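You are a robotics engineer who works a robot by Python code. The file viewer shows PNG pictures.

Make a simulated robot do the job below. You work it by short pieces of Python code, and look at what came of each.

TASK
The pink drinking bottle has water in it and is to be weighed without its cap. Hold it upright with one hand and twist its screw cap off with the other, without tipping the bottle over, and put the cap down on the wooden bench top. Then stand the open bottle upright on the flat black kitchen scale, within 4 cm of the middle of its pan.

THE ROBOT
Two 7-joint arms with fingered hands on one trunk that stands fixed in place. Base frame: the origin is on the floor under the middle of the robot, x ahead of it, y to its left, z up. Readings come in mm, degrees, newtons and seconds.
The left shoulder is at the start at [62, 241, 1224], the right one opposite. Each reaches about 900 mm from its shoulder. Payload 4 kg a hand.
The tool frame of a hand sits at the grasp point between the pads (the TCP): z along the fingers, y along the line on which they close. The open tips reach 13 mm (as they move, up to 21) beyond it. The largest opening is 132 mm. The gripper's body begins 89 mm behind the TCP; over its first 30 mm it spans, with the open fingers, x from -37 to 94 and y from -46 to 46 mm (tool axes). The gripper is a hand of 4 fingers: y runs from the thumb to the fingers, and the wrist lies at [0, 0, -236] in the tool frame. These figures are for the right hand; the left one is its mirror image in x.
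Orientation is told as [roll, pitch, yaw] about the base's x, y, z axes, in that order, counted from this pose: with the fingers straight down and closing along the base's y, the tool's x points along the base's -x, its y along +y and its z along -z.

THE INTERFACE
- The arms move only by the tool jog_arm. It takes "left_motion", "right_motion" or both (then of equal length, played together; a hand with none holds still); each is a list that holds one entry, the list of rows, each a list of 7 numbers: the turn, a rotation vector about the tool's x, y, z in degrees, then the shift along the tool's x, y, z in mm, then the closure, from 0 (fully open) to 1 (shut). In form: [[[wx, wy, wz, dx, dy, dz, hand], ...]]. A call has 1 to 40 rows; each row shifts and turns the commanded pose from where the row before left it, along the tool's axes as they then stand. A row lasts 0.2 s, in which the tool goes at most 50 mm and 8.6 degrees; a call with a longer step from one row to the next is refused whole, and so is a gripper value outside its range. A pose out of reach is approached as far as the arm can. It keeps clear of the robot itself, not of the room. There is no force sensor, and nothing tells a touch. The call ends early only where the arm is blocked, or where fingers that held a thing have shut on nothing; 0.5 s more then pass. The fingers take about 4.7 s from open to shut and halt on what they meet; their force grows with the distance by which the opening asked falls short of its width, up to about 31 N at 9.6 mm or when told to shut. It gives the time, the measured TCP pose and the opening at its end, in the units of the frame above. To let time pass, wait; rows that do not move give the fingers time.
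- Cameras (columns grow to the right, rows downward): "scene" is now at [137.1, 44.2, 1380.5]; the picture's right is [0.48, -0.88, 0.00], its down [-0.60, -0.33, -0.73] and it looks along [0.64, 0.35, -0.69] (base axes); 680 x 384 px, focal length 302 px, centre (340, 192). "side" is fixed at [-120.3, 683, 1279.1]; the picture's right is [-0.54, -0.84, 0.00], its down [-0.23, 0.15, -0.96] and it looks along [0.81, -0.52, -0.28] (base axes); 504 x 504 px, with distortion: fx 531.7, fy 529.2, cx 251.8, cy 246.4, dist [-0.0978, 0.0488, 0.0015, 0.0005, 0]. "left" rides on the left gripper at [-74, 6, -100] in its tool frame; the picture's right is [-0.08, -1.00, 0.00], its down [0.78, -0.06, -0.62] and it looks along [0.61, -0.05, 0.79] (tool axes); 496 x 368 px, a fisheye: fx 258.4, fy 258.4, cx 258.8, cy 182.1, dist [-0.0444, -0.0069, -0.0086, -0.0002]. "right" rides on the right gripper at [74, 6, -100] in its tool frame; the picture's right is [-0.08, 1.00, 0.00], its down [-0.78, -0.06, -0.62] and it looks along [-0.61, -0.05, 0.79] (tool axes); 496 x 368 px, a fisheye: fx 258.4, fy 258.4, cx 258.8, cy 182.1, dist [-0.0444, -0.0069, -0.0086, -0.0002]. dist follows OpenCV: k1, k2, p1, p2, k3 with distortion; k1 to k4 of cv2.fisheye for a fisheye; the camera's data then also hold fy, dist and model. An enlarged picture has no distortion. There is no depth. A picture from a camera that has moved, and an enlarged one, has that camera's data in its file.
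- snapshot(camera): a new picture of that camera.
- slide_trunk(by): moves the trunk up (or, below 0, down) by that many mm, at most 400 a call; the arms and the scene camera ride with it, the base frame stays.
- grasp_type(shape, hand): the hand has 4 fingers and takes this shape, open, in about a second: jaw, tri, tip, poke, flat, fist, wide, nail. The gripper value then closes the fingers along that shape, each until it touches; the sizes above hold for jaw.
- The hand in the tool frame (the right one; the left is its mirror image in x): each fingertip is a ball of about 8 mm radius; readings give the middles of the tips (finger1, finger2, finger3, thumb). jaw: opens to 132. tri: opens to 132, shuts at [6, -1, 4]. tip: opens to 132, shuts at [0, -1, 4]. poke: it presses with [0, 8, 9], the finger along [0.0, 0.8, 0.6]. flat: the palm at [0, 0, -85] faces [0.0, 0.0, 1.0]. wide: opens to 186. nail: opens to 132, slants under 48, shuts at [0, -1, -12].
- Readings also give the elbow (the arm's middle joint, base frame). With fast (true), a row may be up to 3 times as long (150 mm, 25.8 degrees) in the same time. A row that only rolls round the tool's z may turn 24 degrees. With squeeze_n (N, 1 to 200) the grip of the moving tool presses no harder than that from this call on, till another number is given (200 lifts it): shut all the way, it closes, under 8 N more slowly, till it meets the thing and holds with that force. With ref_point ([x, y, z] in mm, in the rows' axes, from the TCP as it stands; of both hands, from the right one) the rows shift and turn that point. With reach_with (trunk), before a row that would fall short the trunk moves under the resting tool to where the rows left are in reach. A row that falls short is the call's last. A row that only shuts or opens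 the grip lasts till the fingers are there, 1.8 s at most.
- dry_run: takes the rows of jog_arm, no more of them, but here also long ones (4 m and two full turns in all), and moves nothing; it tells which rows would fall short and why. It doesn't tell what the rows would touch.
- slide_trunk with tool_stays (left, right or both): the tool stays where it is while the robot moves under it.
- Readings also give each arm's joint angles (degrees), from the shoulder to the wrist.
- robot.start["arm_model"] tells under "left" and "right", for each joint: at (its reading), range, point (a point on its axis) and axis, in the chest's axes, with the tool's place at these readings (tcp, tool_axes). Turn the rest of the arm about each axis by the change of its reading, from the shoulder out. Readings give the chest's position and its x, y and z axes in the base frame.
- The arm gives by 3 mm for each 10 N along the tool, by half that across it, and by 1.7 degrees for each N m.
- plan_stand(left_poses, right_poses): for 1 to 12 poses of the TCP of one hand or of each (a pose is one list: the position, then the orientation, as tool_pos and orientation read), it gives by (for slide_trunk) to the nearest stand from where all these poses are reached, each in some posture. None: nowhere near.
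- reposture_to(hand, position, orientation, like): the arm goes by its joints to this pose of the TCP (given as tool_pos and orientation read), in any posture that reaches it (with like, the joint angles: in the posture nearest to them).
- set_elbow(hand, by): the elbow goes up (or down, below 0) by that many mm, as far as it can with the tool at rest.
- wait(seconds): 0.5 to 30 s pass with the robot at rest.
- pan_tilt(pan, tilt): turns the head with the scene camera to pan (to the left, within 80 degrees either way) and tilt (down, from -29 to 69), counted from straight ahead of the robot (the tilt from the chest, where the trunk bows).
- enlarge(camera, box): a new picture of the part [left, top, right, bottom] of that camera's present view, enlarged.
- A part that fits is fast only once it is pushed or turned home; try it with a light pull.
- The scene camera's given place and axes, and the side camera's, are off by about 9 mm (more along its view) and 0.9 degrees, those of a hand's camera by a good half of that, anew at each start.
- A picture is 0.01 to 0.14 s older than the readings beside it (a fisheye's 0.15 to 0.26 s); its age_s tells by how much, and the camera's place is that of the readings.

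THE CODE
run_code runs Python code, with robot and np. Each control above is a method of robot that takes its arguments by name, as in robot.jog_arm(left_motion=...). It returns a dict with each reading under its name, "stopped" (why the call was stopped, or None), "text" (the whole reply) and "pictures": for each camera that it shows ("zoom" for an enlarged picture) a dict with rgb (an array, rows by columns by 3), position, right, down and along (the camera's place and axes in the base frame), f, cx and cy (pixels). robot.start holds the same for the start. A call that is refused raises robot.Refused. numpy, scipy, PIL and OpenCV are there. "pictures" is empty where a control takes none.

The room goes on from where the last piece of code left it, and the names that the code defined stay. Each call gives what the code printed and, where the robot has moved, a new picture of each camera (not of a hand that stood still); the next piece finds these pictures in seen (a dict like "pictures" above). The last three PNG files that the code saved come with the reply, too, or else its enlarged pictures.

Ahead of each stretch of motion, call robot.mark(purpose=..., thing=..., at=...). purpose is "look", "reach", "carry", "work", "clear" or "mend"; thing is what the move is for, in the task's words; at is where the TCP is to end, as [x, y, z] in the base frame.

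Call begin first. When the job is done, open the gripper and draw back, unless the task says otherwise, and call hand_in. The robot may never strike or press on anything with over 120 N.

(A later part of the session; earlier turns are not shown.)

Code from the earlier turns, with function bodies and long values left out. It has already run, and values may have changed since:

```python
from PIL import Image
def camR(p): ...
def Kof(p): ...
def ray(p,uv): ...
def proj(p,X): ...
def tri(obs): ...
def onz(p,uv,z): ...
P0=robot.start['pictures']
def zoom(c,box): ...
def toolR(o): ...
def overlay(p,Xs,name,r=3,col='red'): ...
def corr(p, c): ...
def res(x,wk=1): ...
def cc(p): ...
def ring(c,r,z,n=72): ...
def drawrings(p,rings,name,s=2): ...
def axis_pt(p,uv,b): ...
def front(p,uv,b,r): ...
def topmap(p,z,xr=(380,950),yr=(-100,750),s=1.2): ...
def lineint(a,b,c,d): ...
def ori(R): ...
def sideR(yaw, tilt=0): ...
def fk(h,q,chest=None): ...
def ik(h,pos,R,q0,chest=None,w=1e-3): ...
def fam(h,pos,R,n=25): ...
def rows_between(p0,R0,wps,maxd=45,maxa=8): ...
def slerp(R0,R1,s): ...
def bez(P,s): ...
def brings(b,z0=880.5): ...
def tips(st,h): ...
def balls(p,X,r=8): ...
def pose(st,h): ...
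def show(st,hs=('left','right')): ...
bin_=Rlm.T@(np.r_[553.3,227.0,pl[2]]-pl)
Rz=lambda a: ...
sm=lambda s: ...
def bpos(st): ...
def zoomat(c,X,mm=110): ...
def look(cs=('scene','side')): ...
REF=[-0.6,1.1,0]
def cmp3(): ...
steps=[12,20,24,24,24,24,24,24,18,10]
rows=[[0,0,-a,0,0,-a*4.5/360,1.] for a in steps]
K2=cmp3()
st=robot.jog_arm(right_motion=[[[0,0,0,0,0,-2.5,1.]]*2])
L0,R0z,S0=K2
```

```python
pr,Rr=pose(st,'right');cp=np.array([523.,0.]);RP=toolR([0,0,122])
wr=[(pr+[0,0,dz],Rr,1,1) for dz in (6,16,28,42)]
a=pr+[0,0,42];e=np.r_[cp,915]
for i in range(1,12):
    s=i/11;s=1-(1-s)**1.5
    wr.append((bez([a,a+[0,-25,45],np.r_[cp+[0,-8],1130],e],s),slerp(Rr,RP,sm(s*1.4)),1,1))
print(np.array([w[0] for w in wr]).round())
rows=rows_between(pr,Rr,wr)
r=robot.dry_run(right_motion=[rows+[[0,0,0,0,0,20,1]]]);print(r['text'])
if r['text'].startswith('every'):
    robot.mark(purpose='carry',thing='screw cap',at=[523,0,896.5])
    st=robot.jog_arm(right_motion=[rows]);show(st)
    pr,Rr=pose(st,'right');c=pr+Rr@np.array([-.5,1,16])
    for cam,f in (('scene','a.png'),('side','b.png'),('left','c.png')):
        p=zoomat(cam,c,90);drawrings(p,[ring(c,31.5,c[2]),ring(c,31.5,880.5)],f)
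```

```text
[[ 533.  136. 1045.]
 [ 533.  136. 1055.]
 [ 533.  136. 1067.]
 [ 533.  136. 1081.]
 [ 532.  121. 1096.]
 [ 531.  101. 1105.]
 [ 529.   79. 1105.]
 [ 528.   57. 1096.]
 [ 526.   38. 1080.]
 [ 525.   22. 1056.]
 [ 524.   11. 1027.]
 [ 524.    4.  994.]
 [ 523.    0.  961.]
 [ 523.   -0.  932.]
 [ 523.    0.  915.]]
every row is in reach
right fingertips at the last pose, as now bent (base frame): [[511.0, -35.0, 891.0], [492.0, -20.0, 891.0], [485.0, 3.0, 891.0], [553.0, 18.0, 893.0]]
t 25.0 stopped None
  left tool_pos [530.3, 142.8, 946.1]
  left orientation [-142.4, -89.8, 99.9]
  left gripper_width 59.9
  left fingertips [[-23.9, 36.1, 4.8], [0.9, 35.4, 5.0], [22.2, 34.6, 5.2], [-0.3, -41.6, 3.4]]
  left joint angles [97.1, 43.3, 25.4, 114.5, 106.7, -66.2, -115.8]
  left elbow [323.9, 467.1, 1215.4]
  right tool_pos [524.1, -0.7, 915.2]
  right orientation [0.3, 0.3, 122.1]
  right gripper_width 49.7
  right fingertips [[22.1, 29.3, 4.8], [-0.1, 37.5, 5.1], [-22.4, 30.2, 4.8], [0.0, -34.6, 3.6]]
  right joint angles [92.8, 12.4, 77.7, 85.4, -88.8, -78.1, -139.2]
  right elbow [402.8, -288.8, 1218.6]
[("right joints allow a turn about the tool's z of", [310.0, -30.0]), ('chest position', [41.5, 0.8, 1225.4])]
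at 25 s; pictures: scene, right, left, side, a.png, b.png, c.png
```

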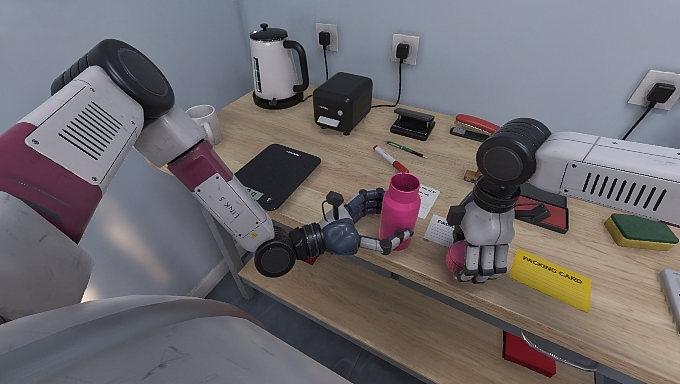

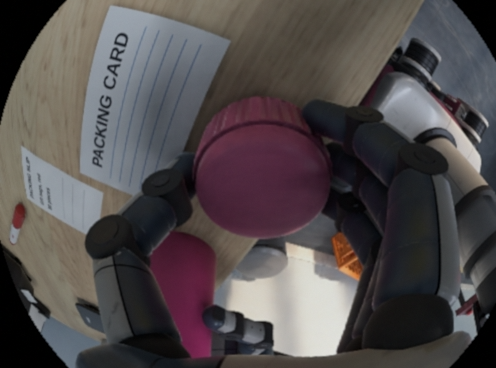

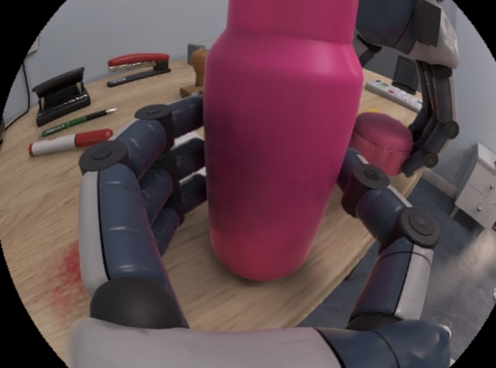

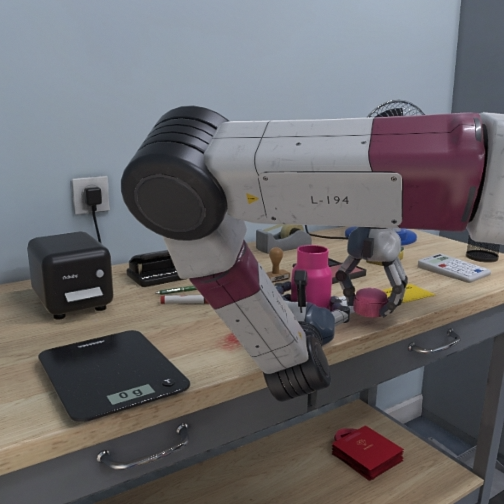

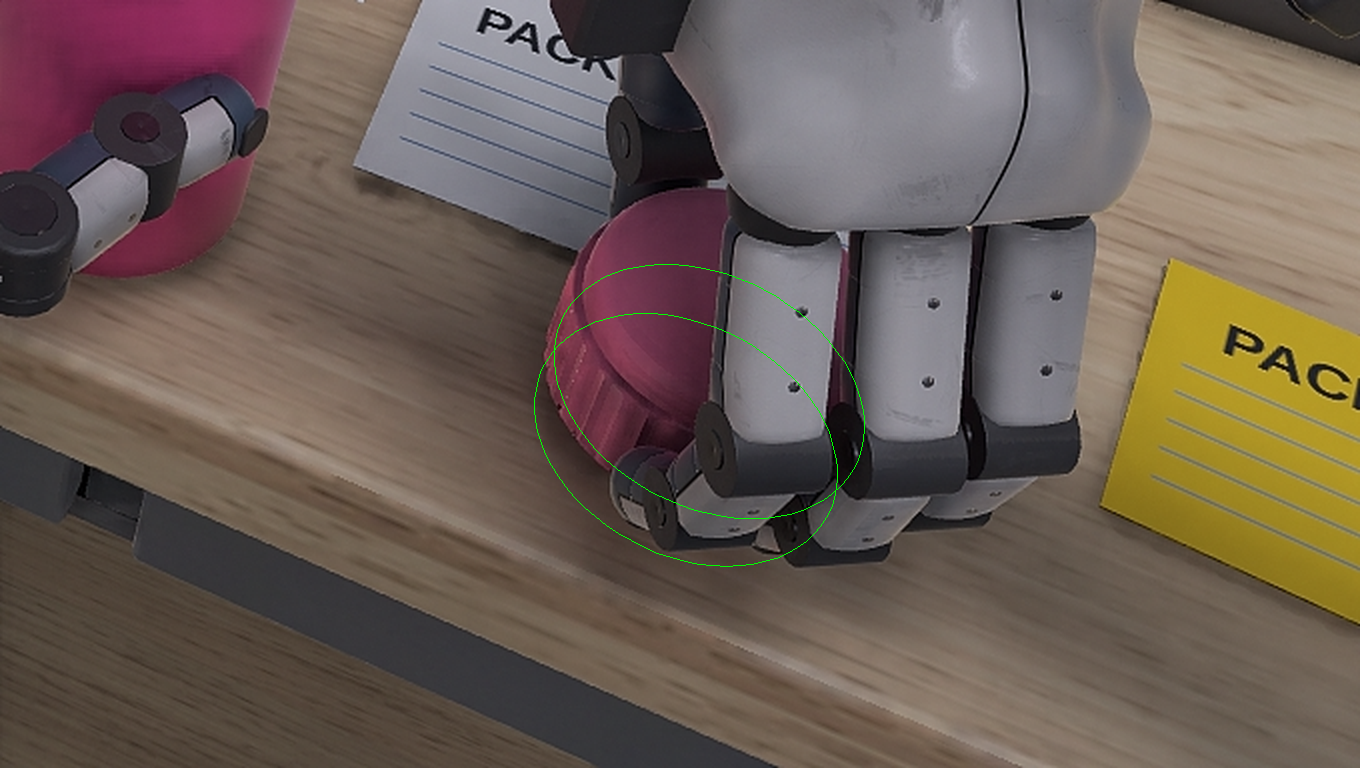

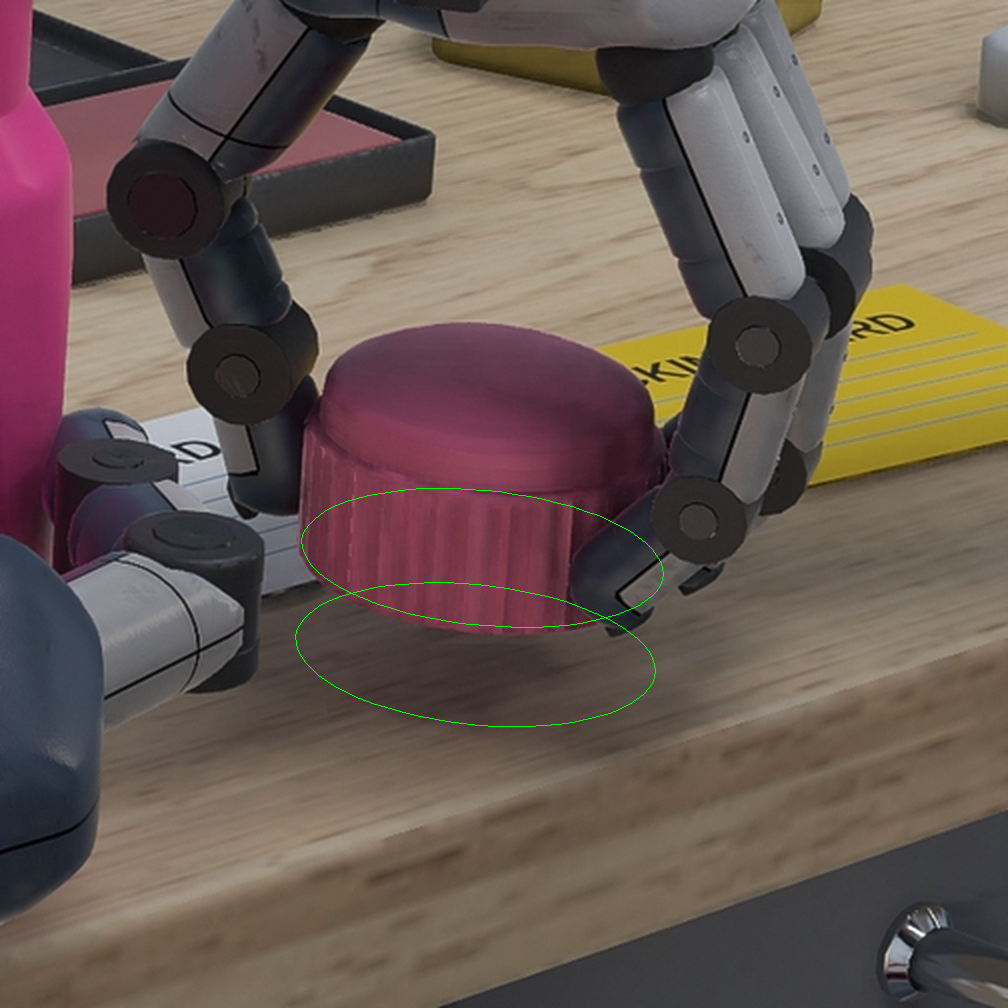

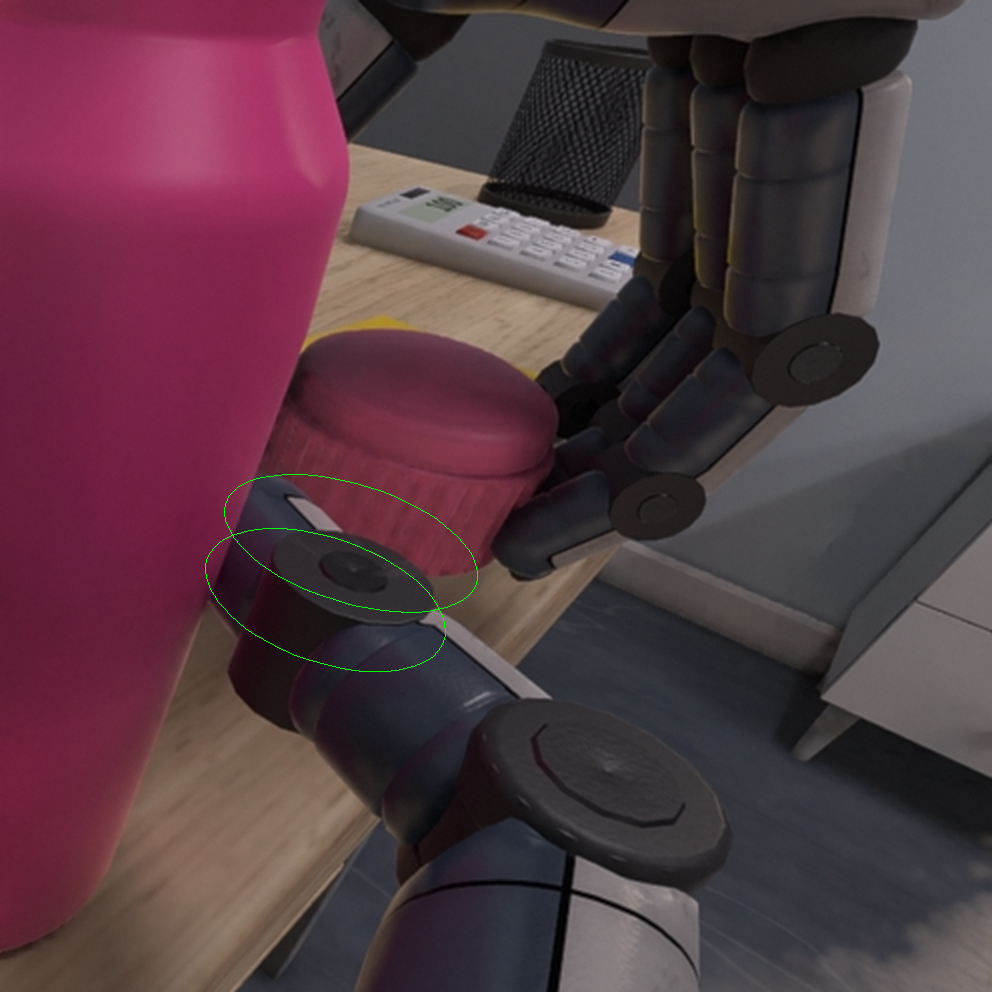

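```python
st=robot.jog_arm(right_motion=[[[0,0,0,0,0,d,1.] for d in (7,6,3.5,2)]]);show(st,['right'])
robot.mark(purpose='clear',thing='screw cap',at=[500,-70,1060])
st=robot.jog_arm(right_motion=[[[0,0,0,0,0,0,.36]]]);show(st,['right'])
for cam,f in (('scene','a.png'),('side','b.png')):
    p=zoomat(cam,c,90);drawrings(p,[ring(c,31.5,880.5)],f,1)
```

```text
t 26.1 stopped None
  right tool_pos [522.9, -0.1, 897.9]
  right orientation [0.2, 0.3, 122.1]
  right gripper_width 49.7
  right fingertips [[22.1, 29.3, 4.8], [-0.1, 37.5, 5.1], [-22.4, 30.2, 4.8], [0.0, -34.6, 3.6]]
  right joint angles [91.6, 12.0, 76.3, 84.7, -89.8, -76.4, -139.2]
  right elbow [402.8, -284.2, 1209.2]
[("right joints allow a turn about the tool's z of", [310.0, -30.0]), ('chest position', [41.4, 0.8, 1225.4])]
t 27.5 stopped None
  right tool_pos [522.8, -0.1, 898.0]
  right orientation [0.2, 0.3, 122.1]
  right gripper_width 83.0
  right fingertips [[23.6, 49.9, 5.7], [-0.7, 49.9, 6.0], [-23.3, 49.6, 4.7], [0.6, -51.3, 3.5]]
  right joint angles [91.6, 12.0, 76.3, 84.8, -89.7, -76.4, -139.2]
  right elbow [402.8, -284.2, 1209.2]
[("right joints allow a turn about the tool's z of", [310.0, -30.0]), ('chest position', [41.4, 0.7, 1225.4])]
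at 28 s; pictures: scene, right, side, a.png, b.png
```

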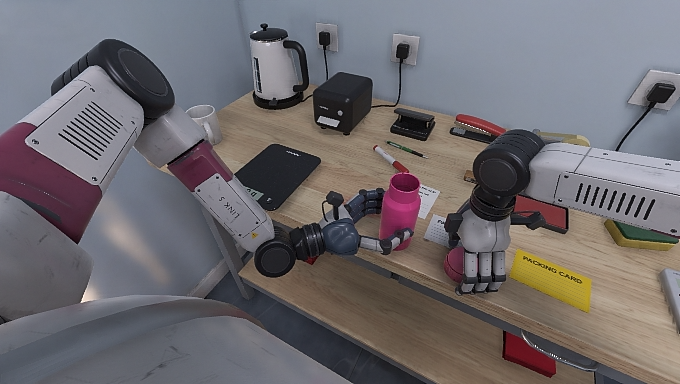

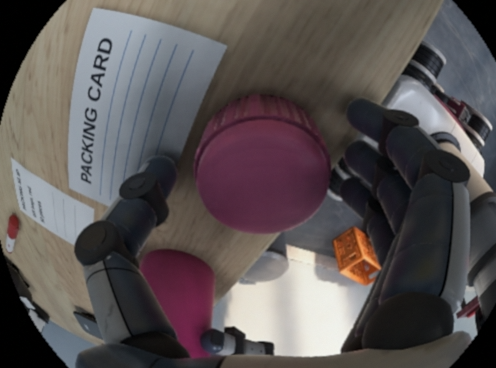

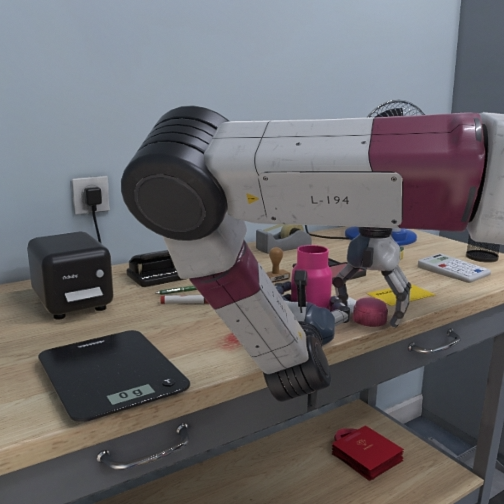

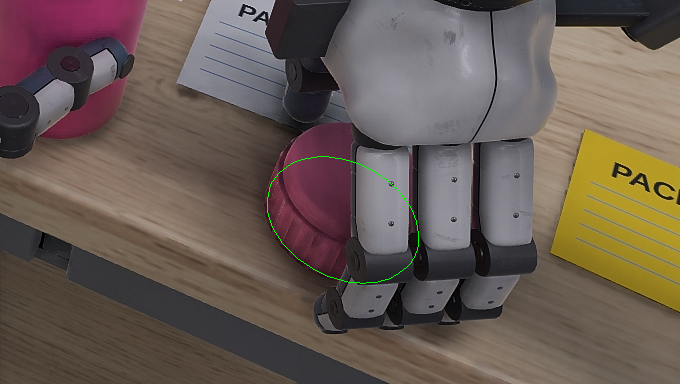

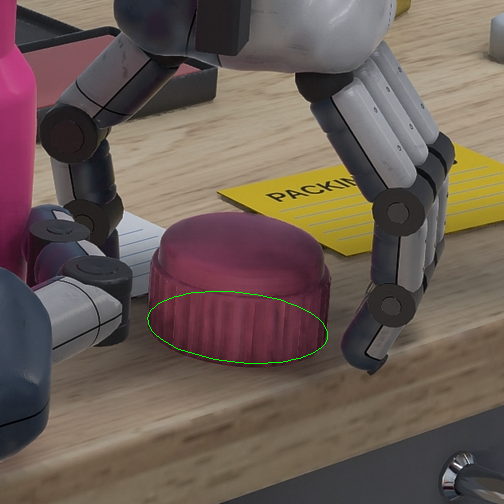

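```python
print('mug',onz(cc(P0['scene']),(207,140),880.5))
pl,Rlm=pose(st,'left');pr,Rr=pose(st,'right')
tg=np.array([576.,480.]);Rl3=Rz(30)@Rlm;gL3=np.r_[tg,pl[2]+16.7]-Rl3@bin_
n=24;wl=[];wr=[];e=gL3+[0,0,10];re_=np.array([480,-70,1050.])
for i in range(1,n+1):
    s=sm(i/n);wl.append((bez([pl,pl+[0,0,55],e+[0,0,38],e],s),slerp(Rlm,Rl3,sm(s)),1,1))
    s=sm(i/9);wr.append((bez([pr,pr+[0,0,80],pr+[0,0,140],re_],s),Rr,.36 if i<3 else max(0,.36-.045*(i-2)),1))
print(np.array([np.r_[w[0],v[0]] for w,v in zip(wl,wr)]).round())
rowsL=rows_between(pl,Rlm,wl);rowsR=rows_between(pr,Rr,wr)
r=robot.dry_run(left_motion=[rowsL+[[0,0,0,11,0,0,1],[0,0,0,-10,0,-70,1],[0,0,0,-30,0,-70,1]]],right_motion=[rowsR+[[0]*7]*3]);print(r['text'])
if r['text'].startswith('every'):
    robot.mark(purpose='carry',thing='open bottle',at=[float(x) for x in gL3])
    st=robot.jog_arm(left_motion=[rowsL],right_motion=[rowsR]);show(st);print(gL3)
    bb=bpos(st);print(bb,pose(st,'left')[1][:,0])
    SC=np.array([[679.3,565.4,897],[680.5,395.7,897],[461.4,395,897],[460.6,563.7,897],[679.3,565.4,897]])
    for cam,f in (('scene','a.png'),('side','b.png')):
        p=zoomat(cam,[570,480,950],150);drawrings(p,brings(bb,bb[2]-65.6)+[SC,ring([570.5,480],40,897)],f)
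```

```text
mug [616.27 766.54 880.5 ]
[[ 530.  143.  947.  523.   -0.  906.]
 [ 530.  143.  949.  523.   -0.  927.]
 [ 530.  145.  953.  522.   -1.  956.]
 [ 531.  148.  958.  520.   -5.  986.]
 [ 532.  155.  963.  514.  -14. 1012.]
 [ 533.  165.  969.  505.  -29. 1031.]
 [ 535.  180.  974.  494.  -47. 1043.]
 [ 537.  200.  980.  484.  -63. 1049.]
 [ 540.  224.  985.  480.  -70. 1050.]
 [ 543.  251.  989.  480.  -70. 1050.]
 [ 547.  282.  992.  480.  -70. 1050.]
 [ 551.  313.  994.  480.  -70. 1050.]
 [ 554.  345.  995.  480.  -70. 1050.]
 [ 558.  375.  996.  480.  -70. 1050.]
 [ 561.  403.  995.  480.  -70. 1050.]
 [ 564.  427.  993.  480.  -70. 1050.]
 [ 567.  447.  990.  480.  -70. 1050.]
 [ 568.  462.  987.  480.  -70. 1050.]
 [ 570.  472.  984.  480.  -70. 1050.]
 [ 571.  479.  980.  480.  -70. 1050.]
 [ 571.  482.  977.  480.  -70. 1050.]
 [ 571.  484.  975.  480.  -70. 1050.]
 [ 571.  484.  973.  480.  -70. 1050.]
 [ 571.  484.  973.  480.  -70. 1050.]]
every row is in reach
left fingertips at the last pose, as now bent (base frame): [[447.0, 547.0, 1025.0], [447.0, 546.0, 1002.0], [447.0, 546.0, 979.0], [428.0, 472.0, 1003.0]]
right fingertips at the last pose, as now bent (base frame): [[449.0, -116.0, 1045.0], [437.0, -97.0, 1045.0], [425.0, -77.0, 1045.0], [524.0, -43.0, 1046.0]]
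t 32.5 stopped None
  left tool_pos [571.3, 482.4, 973.6]
  left orientation [-122.0, -89.9, 109.5]
  left gripper_width 59.9
  left fingertips [[-23.9, 36.1, 4.8], [0.9, 35.4, 5.0], [22.2, 34.6, 5.2], [-0.3, -41.6, 3.4]]
  left joint angles [117.7, 71.2, 7.1, 99.0, 100.8, -59.7, -95.2]
  left elbow [179.3, 565.1, 1248.3]
  right tool_pos [480.6, -71.1, 1049.7]
  right orientation [0.2, 0.3, 122.1]
  right gripper_width 131.8
  right fingertips [[23.6, 74.0, 5.3], [-0.4, 73.7, 6.4], [-23.1, 74.5, 5.5], [0.0, -74.9, 3.3]]
  right joint angles [105.2, 26.9, 84.9, 103.6, -79.0, -88.4, -136.1]
  right elbow [373.8, -368.6, 1289.8]
[("left joints allow a turn about the tool's z of", [80.0, -270.0]), ("right joints allow a turn about the tool's z of", [360.0, -30.0]), ('chest position', [41.3, 0.8, 1225.9])]
[571.16 483.98 962.8 ]
[576.12 478.4  973.58] [ 0. -0. -1.]
at 33 s; pictures: scene, right, left, side, a.png, b.png
```

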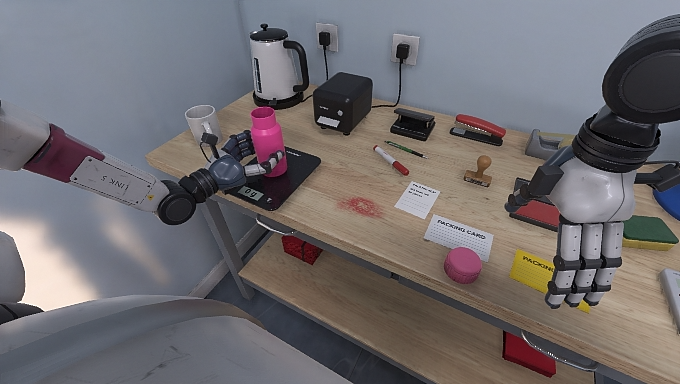

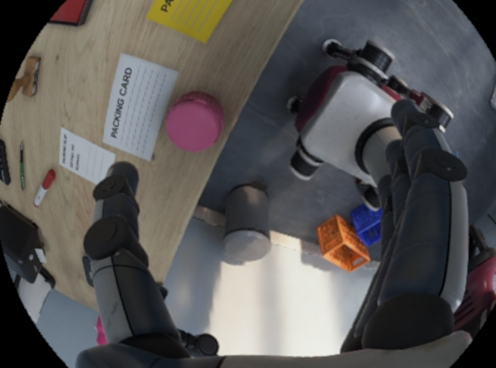

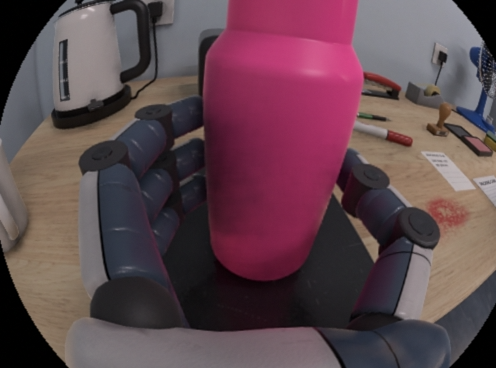

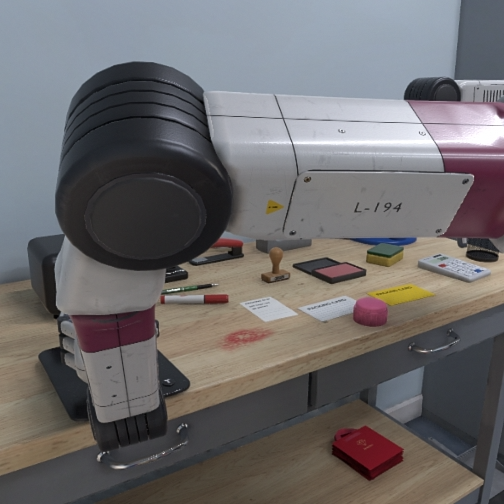

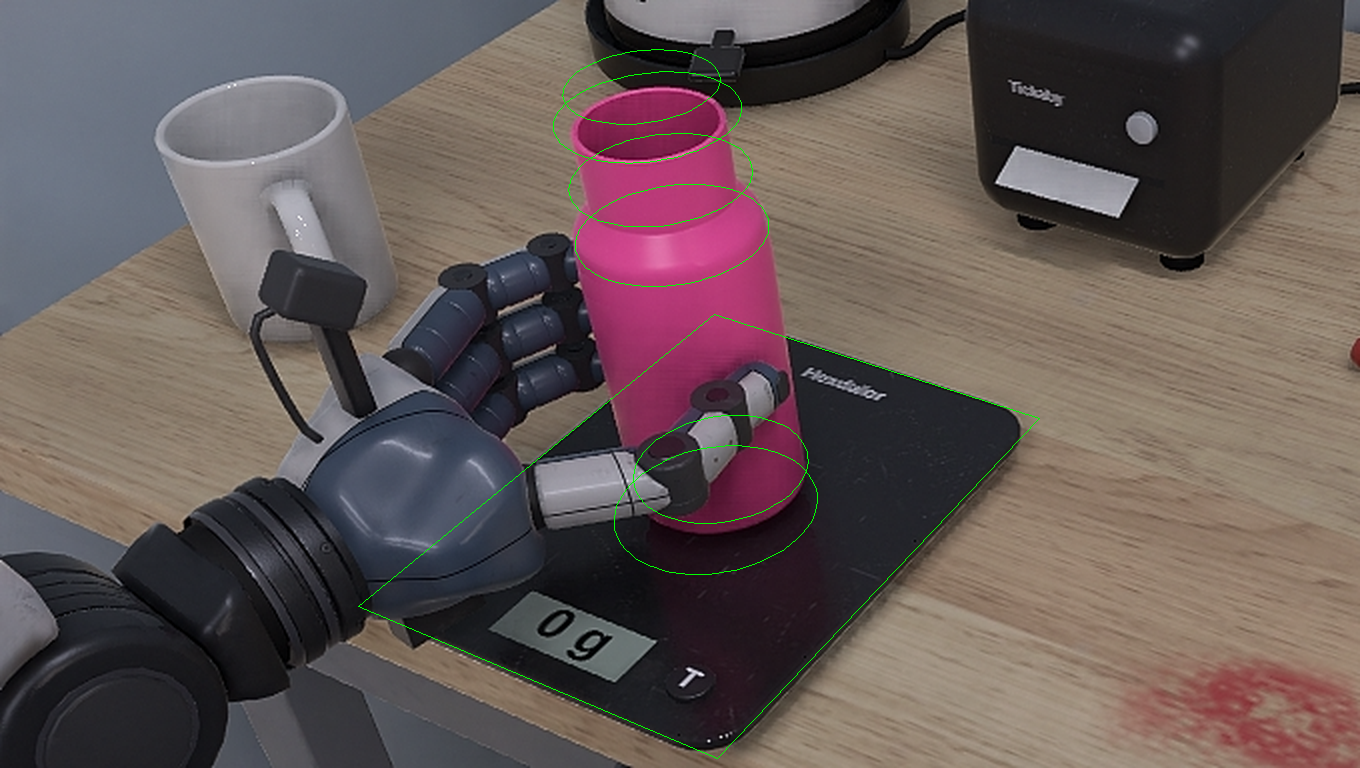

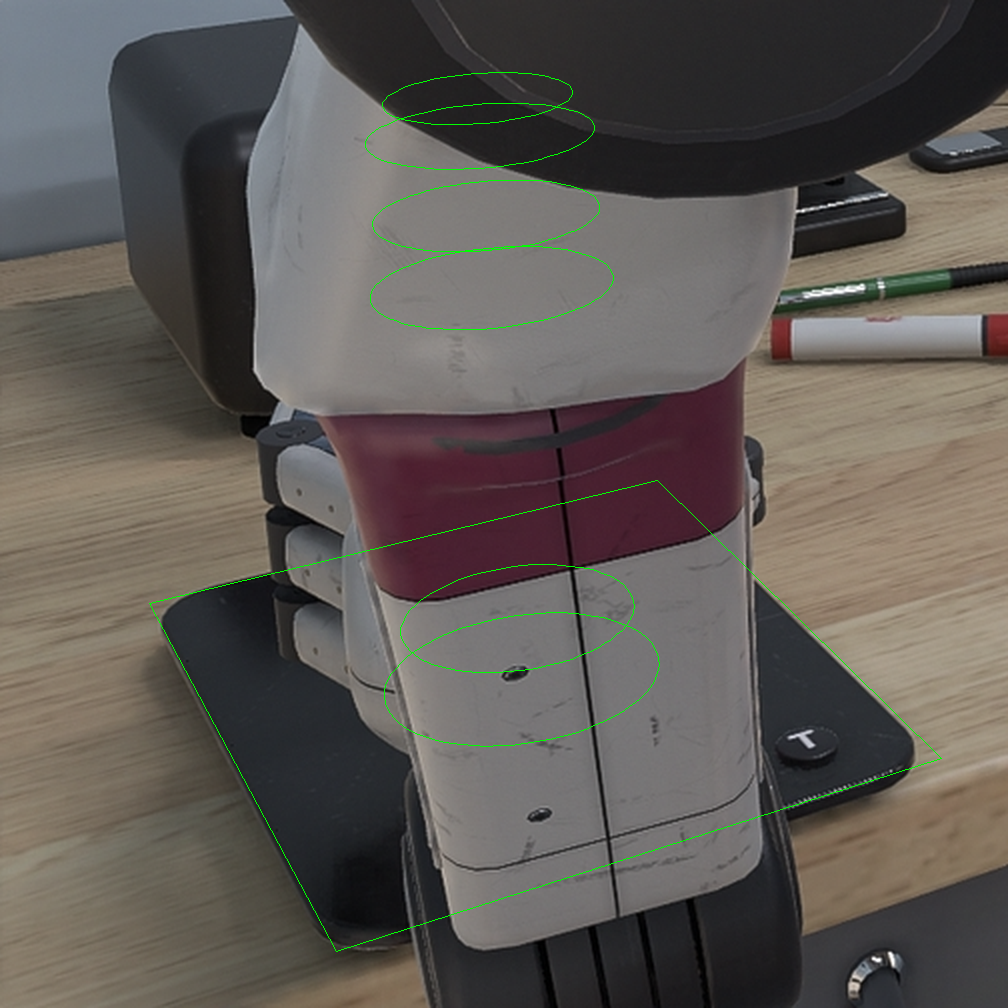

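```python
st=robot.jog_arm(left_motion=[[[0,0,0,d,0,0,1.] for d in (4,3.5,2.5,1.5)]]);show(st,['left'])
z=zoom('scene',[205,100,335,215])
```

```text
t 33.5 stopped None
  left tool_pos [570.3, 482.4, 963.7]
  left orientation [-155.3, -89.6, 142.8]
  left gripper_width 59.9
  left fingertips [[-23.9, 36.1, 4.8], [0.9, 35.4, 5.0], [22.2, 34.6, 5.2], [-0.3, -41.6, 3.4]]
  left joint angles [113.7, 69.9, 9.1, 97.4, 101.3, -61.8, -94.6]
  left elbow [187.5, 560.8, 1238.2]
[("left joints allow a turn about the tool's z of", [80.0, -260.0]), ('chest position', [40.9, 0.5, 1226.1])]
at 33 s; pictures: scene, left, side, 108_zoom.png
```

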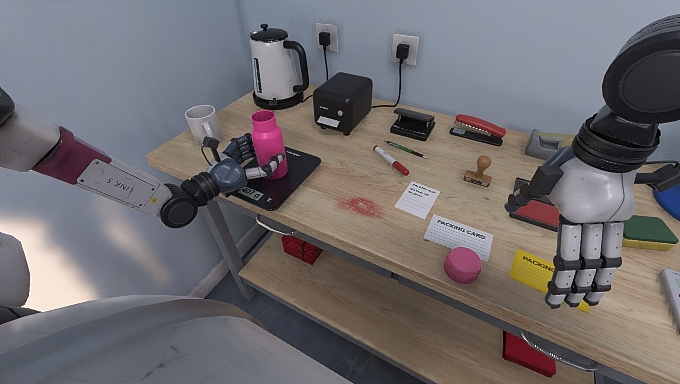

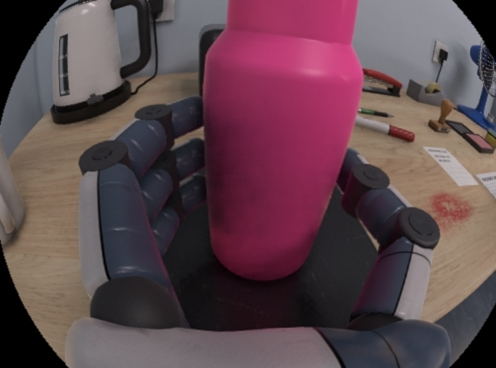

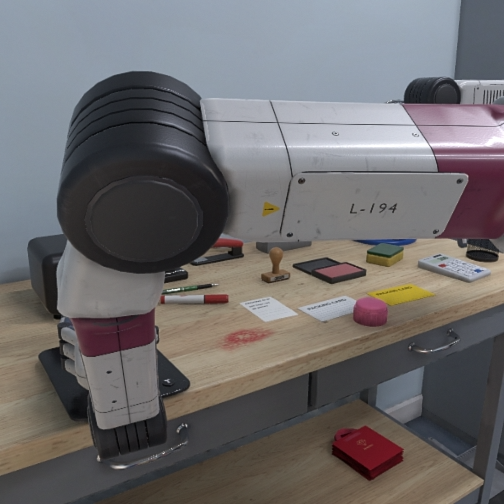

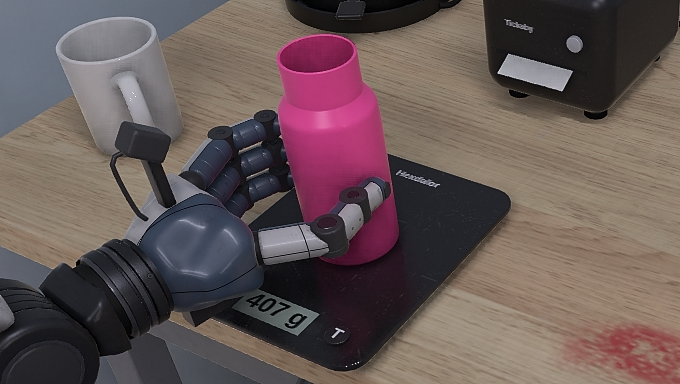

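```python
rows=[[0,0,0,0,0,0,.25]]+[[0,0,0,-u,0,-d,g] for u,d,g in ((1,8,.2),(2,20,.15),(5,30,.1),(9,34,.05),(10,28,0),(7,15,0),(2,5,0)]
pl,Rlm=pose(st,'left')
r=robot.dry_run(left_motion=[rows]);print(r['text'])
if r['text'].startswith('every'):
    robot.mark(purpose='clear',thing='open bottle',at=[float(x) for x in pl+Rlm@np.array([-36,0,-140])])
    st=robot.jog_arm(left_motion=[rows]);show(st,['left'])
    p=zoomat('scene',[570,480,950],150);drawrings(p,[ring([575.2,478.4],34,903),ring([575.2,478.4],34,1009),SC,ring([570.5,480],40,897)],'a.png')
    p=zoomat('scene',[540,0,890],120);Image.fromarray(p['rgb'].astype('uint8')).save('b.png')
```

```text
Traceback (most recent call last):
  File "code26", line 2
    rows=[[0,0,0,0,0,0,.25]]+[[0,0,0,-u,0,-d,g] for u,d,g in ((1,8,.2),(2,20,.15),(5,30,.1),(9,34,.05),(10,28,0),(7,15,0),(2,5,0)]
                                                                                                                                 ^
SyntaxError: closing parenthesis ']' does not match opening parenthesis '('
at 33 s; pictures: none, as the robot has not moved
```

```python
rows=[[0,0,0,0,0,0,.25]]+[[0,0,0,-u,0,-d,g] for u,d,g in [(1,8,.2),(2,20,.15),(5,30,.1),(9,34,.05),(10,28,0),(7,15,0),(2,5,0)]]
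pl,Rlm=pose(st,'left')
r=robot.dry_run(left_motion=[rows]);print(r['text'])
if r['text'].startswith('every'):
    robot.mark(purpose='clear',thing='open bottle',at=[float(x) for x in pl+Rlm@np.array([-36,0,-140])])
    st=robot.jog_arm(left_motion=[rows]);show(st,['left'])
    p=zoomat('scene',[570,480,950],150);drawrings(p,[ring([575.2,478.4],34,903),ring([575.2,478.4],34,1009),SC,ring([570.5,480],40,897)],'a.png')
    p=zoomat('scene',[540,0,890],120);Image.fromarray(p['rgb'].astype('uint8')).save('b.png')
```

```text
every row is in reach
left fingertips at the last pose, as now bent (base frame): [[447.0, 547.0, 1021.0], [447.0, 546.0, 998.0], [447.0, 546.0, 975.0], [428.0, 472.0, 998.0]]
t 36.8 stopped None
  left tool_pos [432.9, 513.2, 997.3]
  left orientation [-102.3, -89.8, 89.9]
  left gripper_width 131.6
  left fingertips [[-23.3, 73.7, 5.4], [0.1, 73.9, 5.2], [23.5, 73.3, 5.1], [0.1, -76.2, 2.6]]
  left joint angles [147.6, 66.2, -42.6, 111.9, 95.5, -80.8, -93.0]
  left elbow [150.1, 563.5, 1313.6]
[("left joints allow a turn about the tool's z of", [80.0, -260.0]), ('chest position', [40.7, 0.1, 1226.2])]
at 37 s; pictures: scene, left, side, a.png, b.png
```

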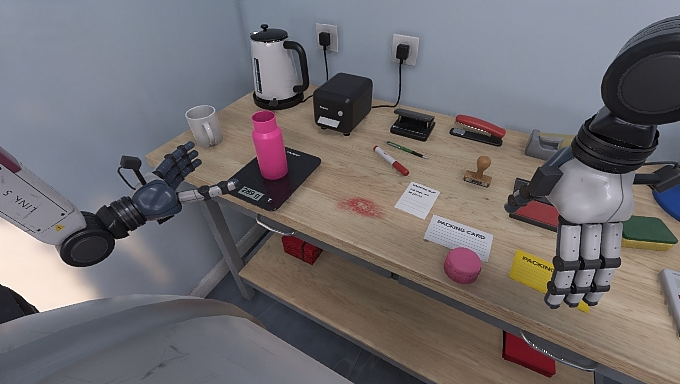

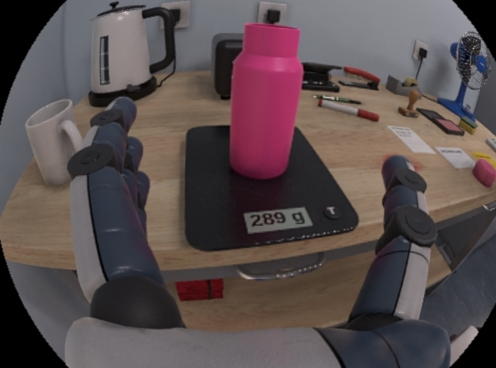

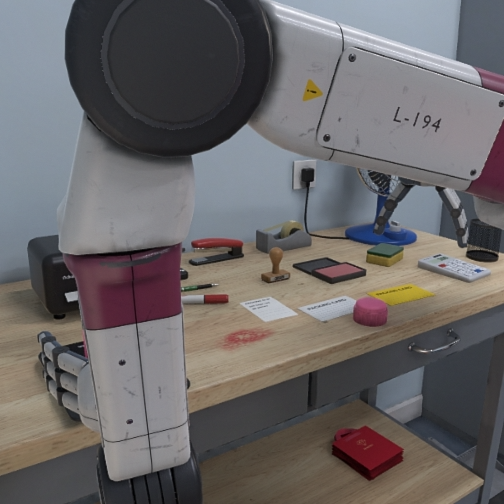

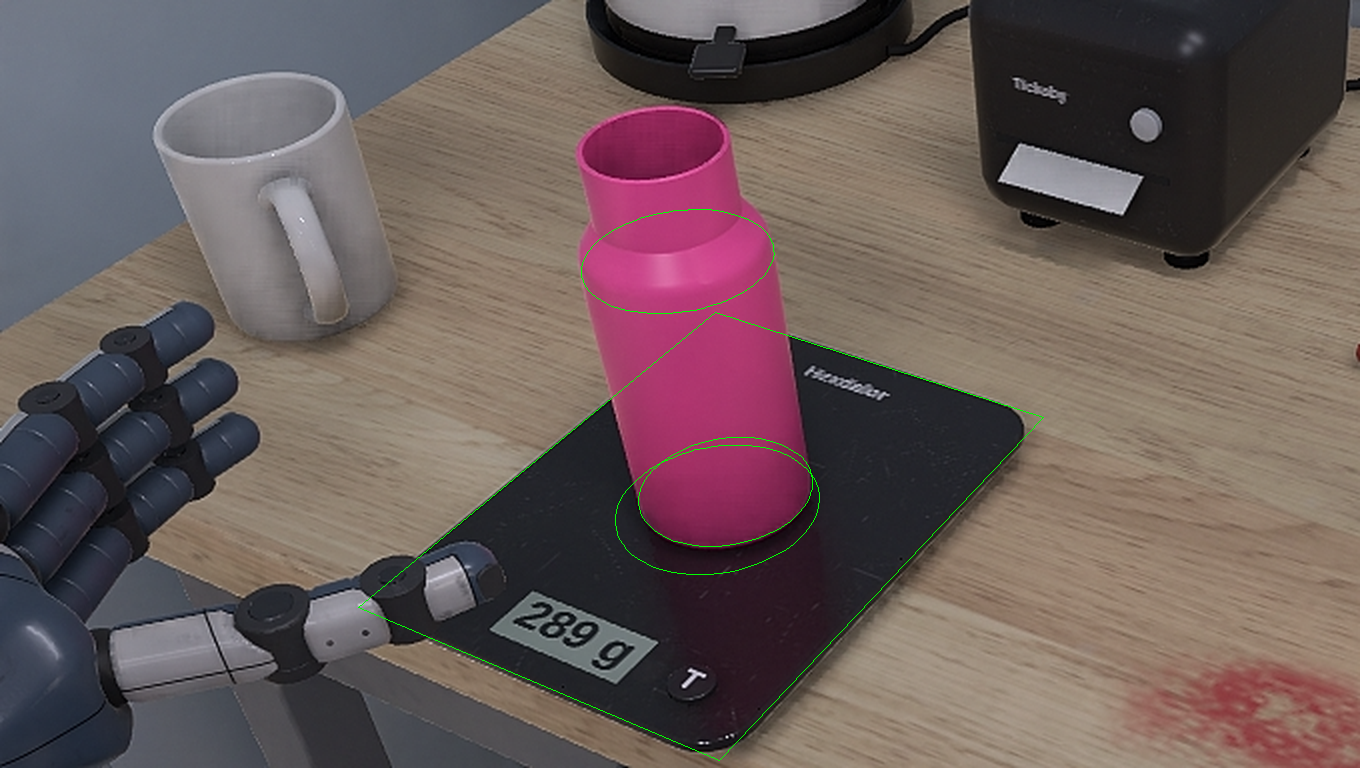

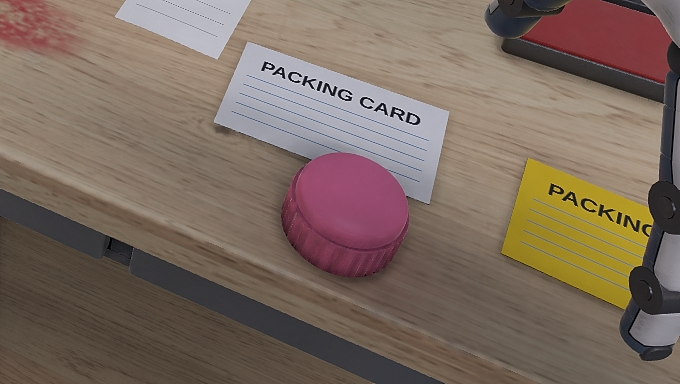

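Request:
hand_in()

```text
Handed in.
```

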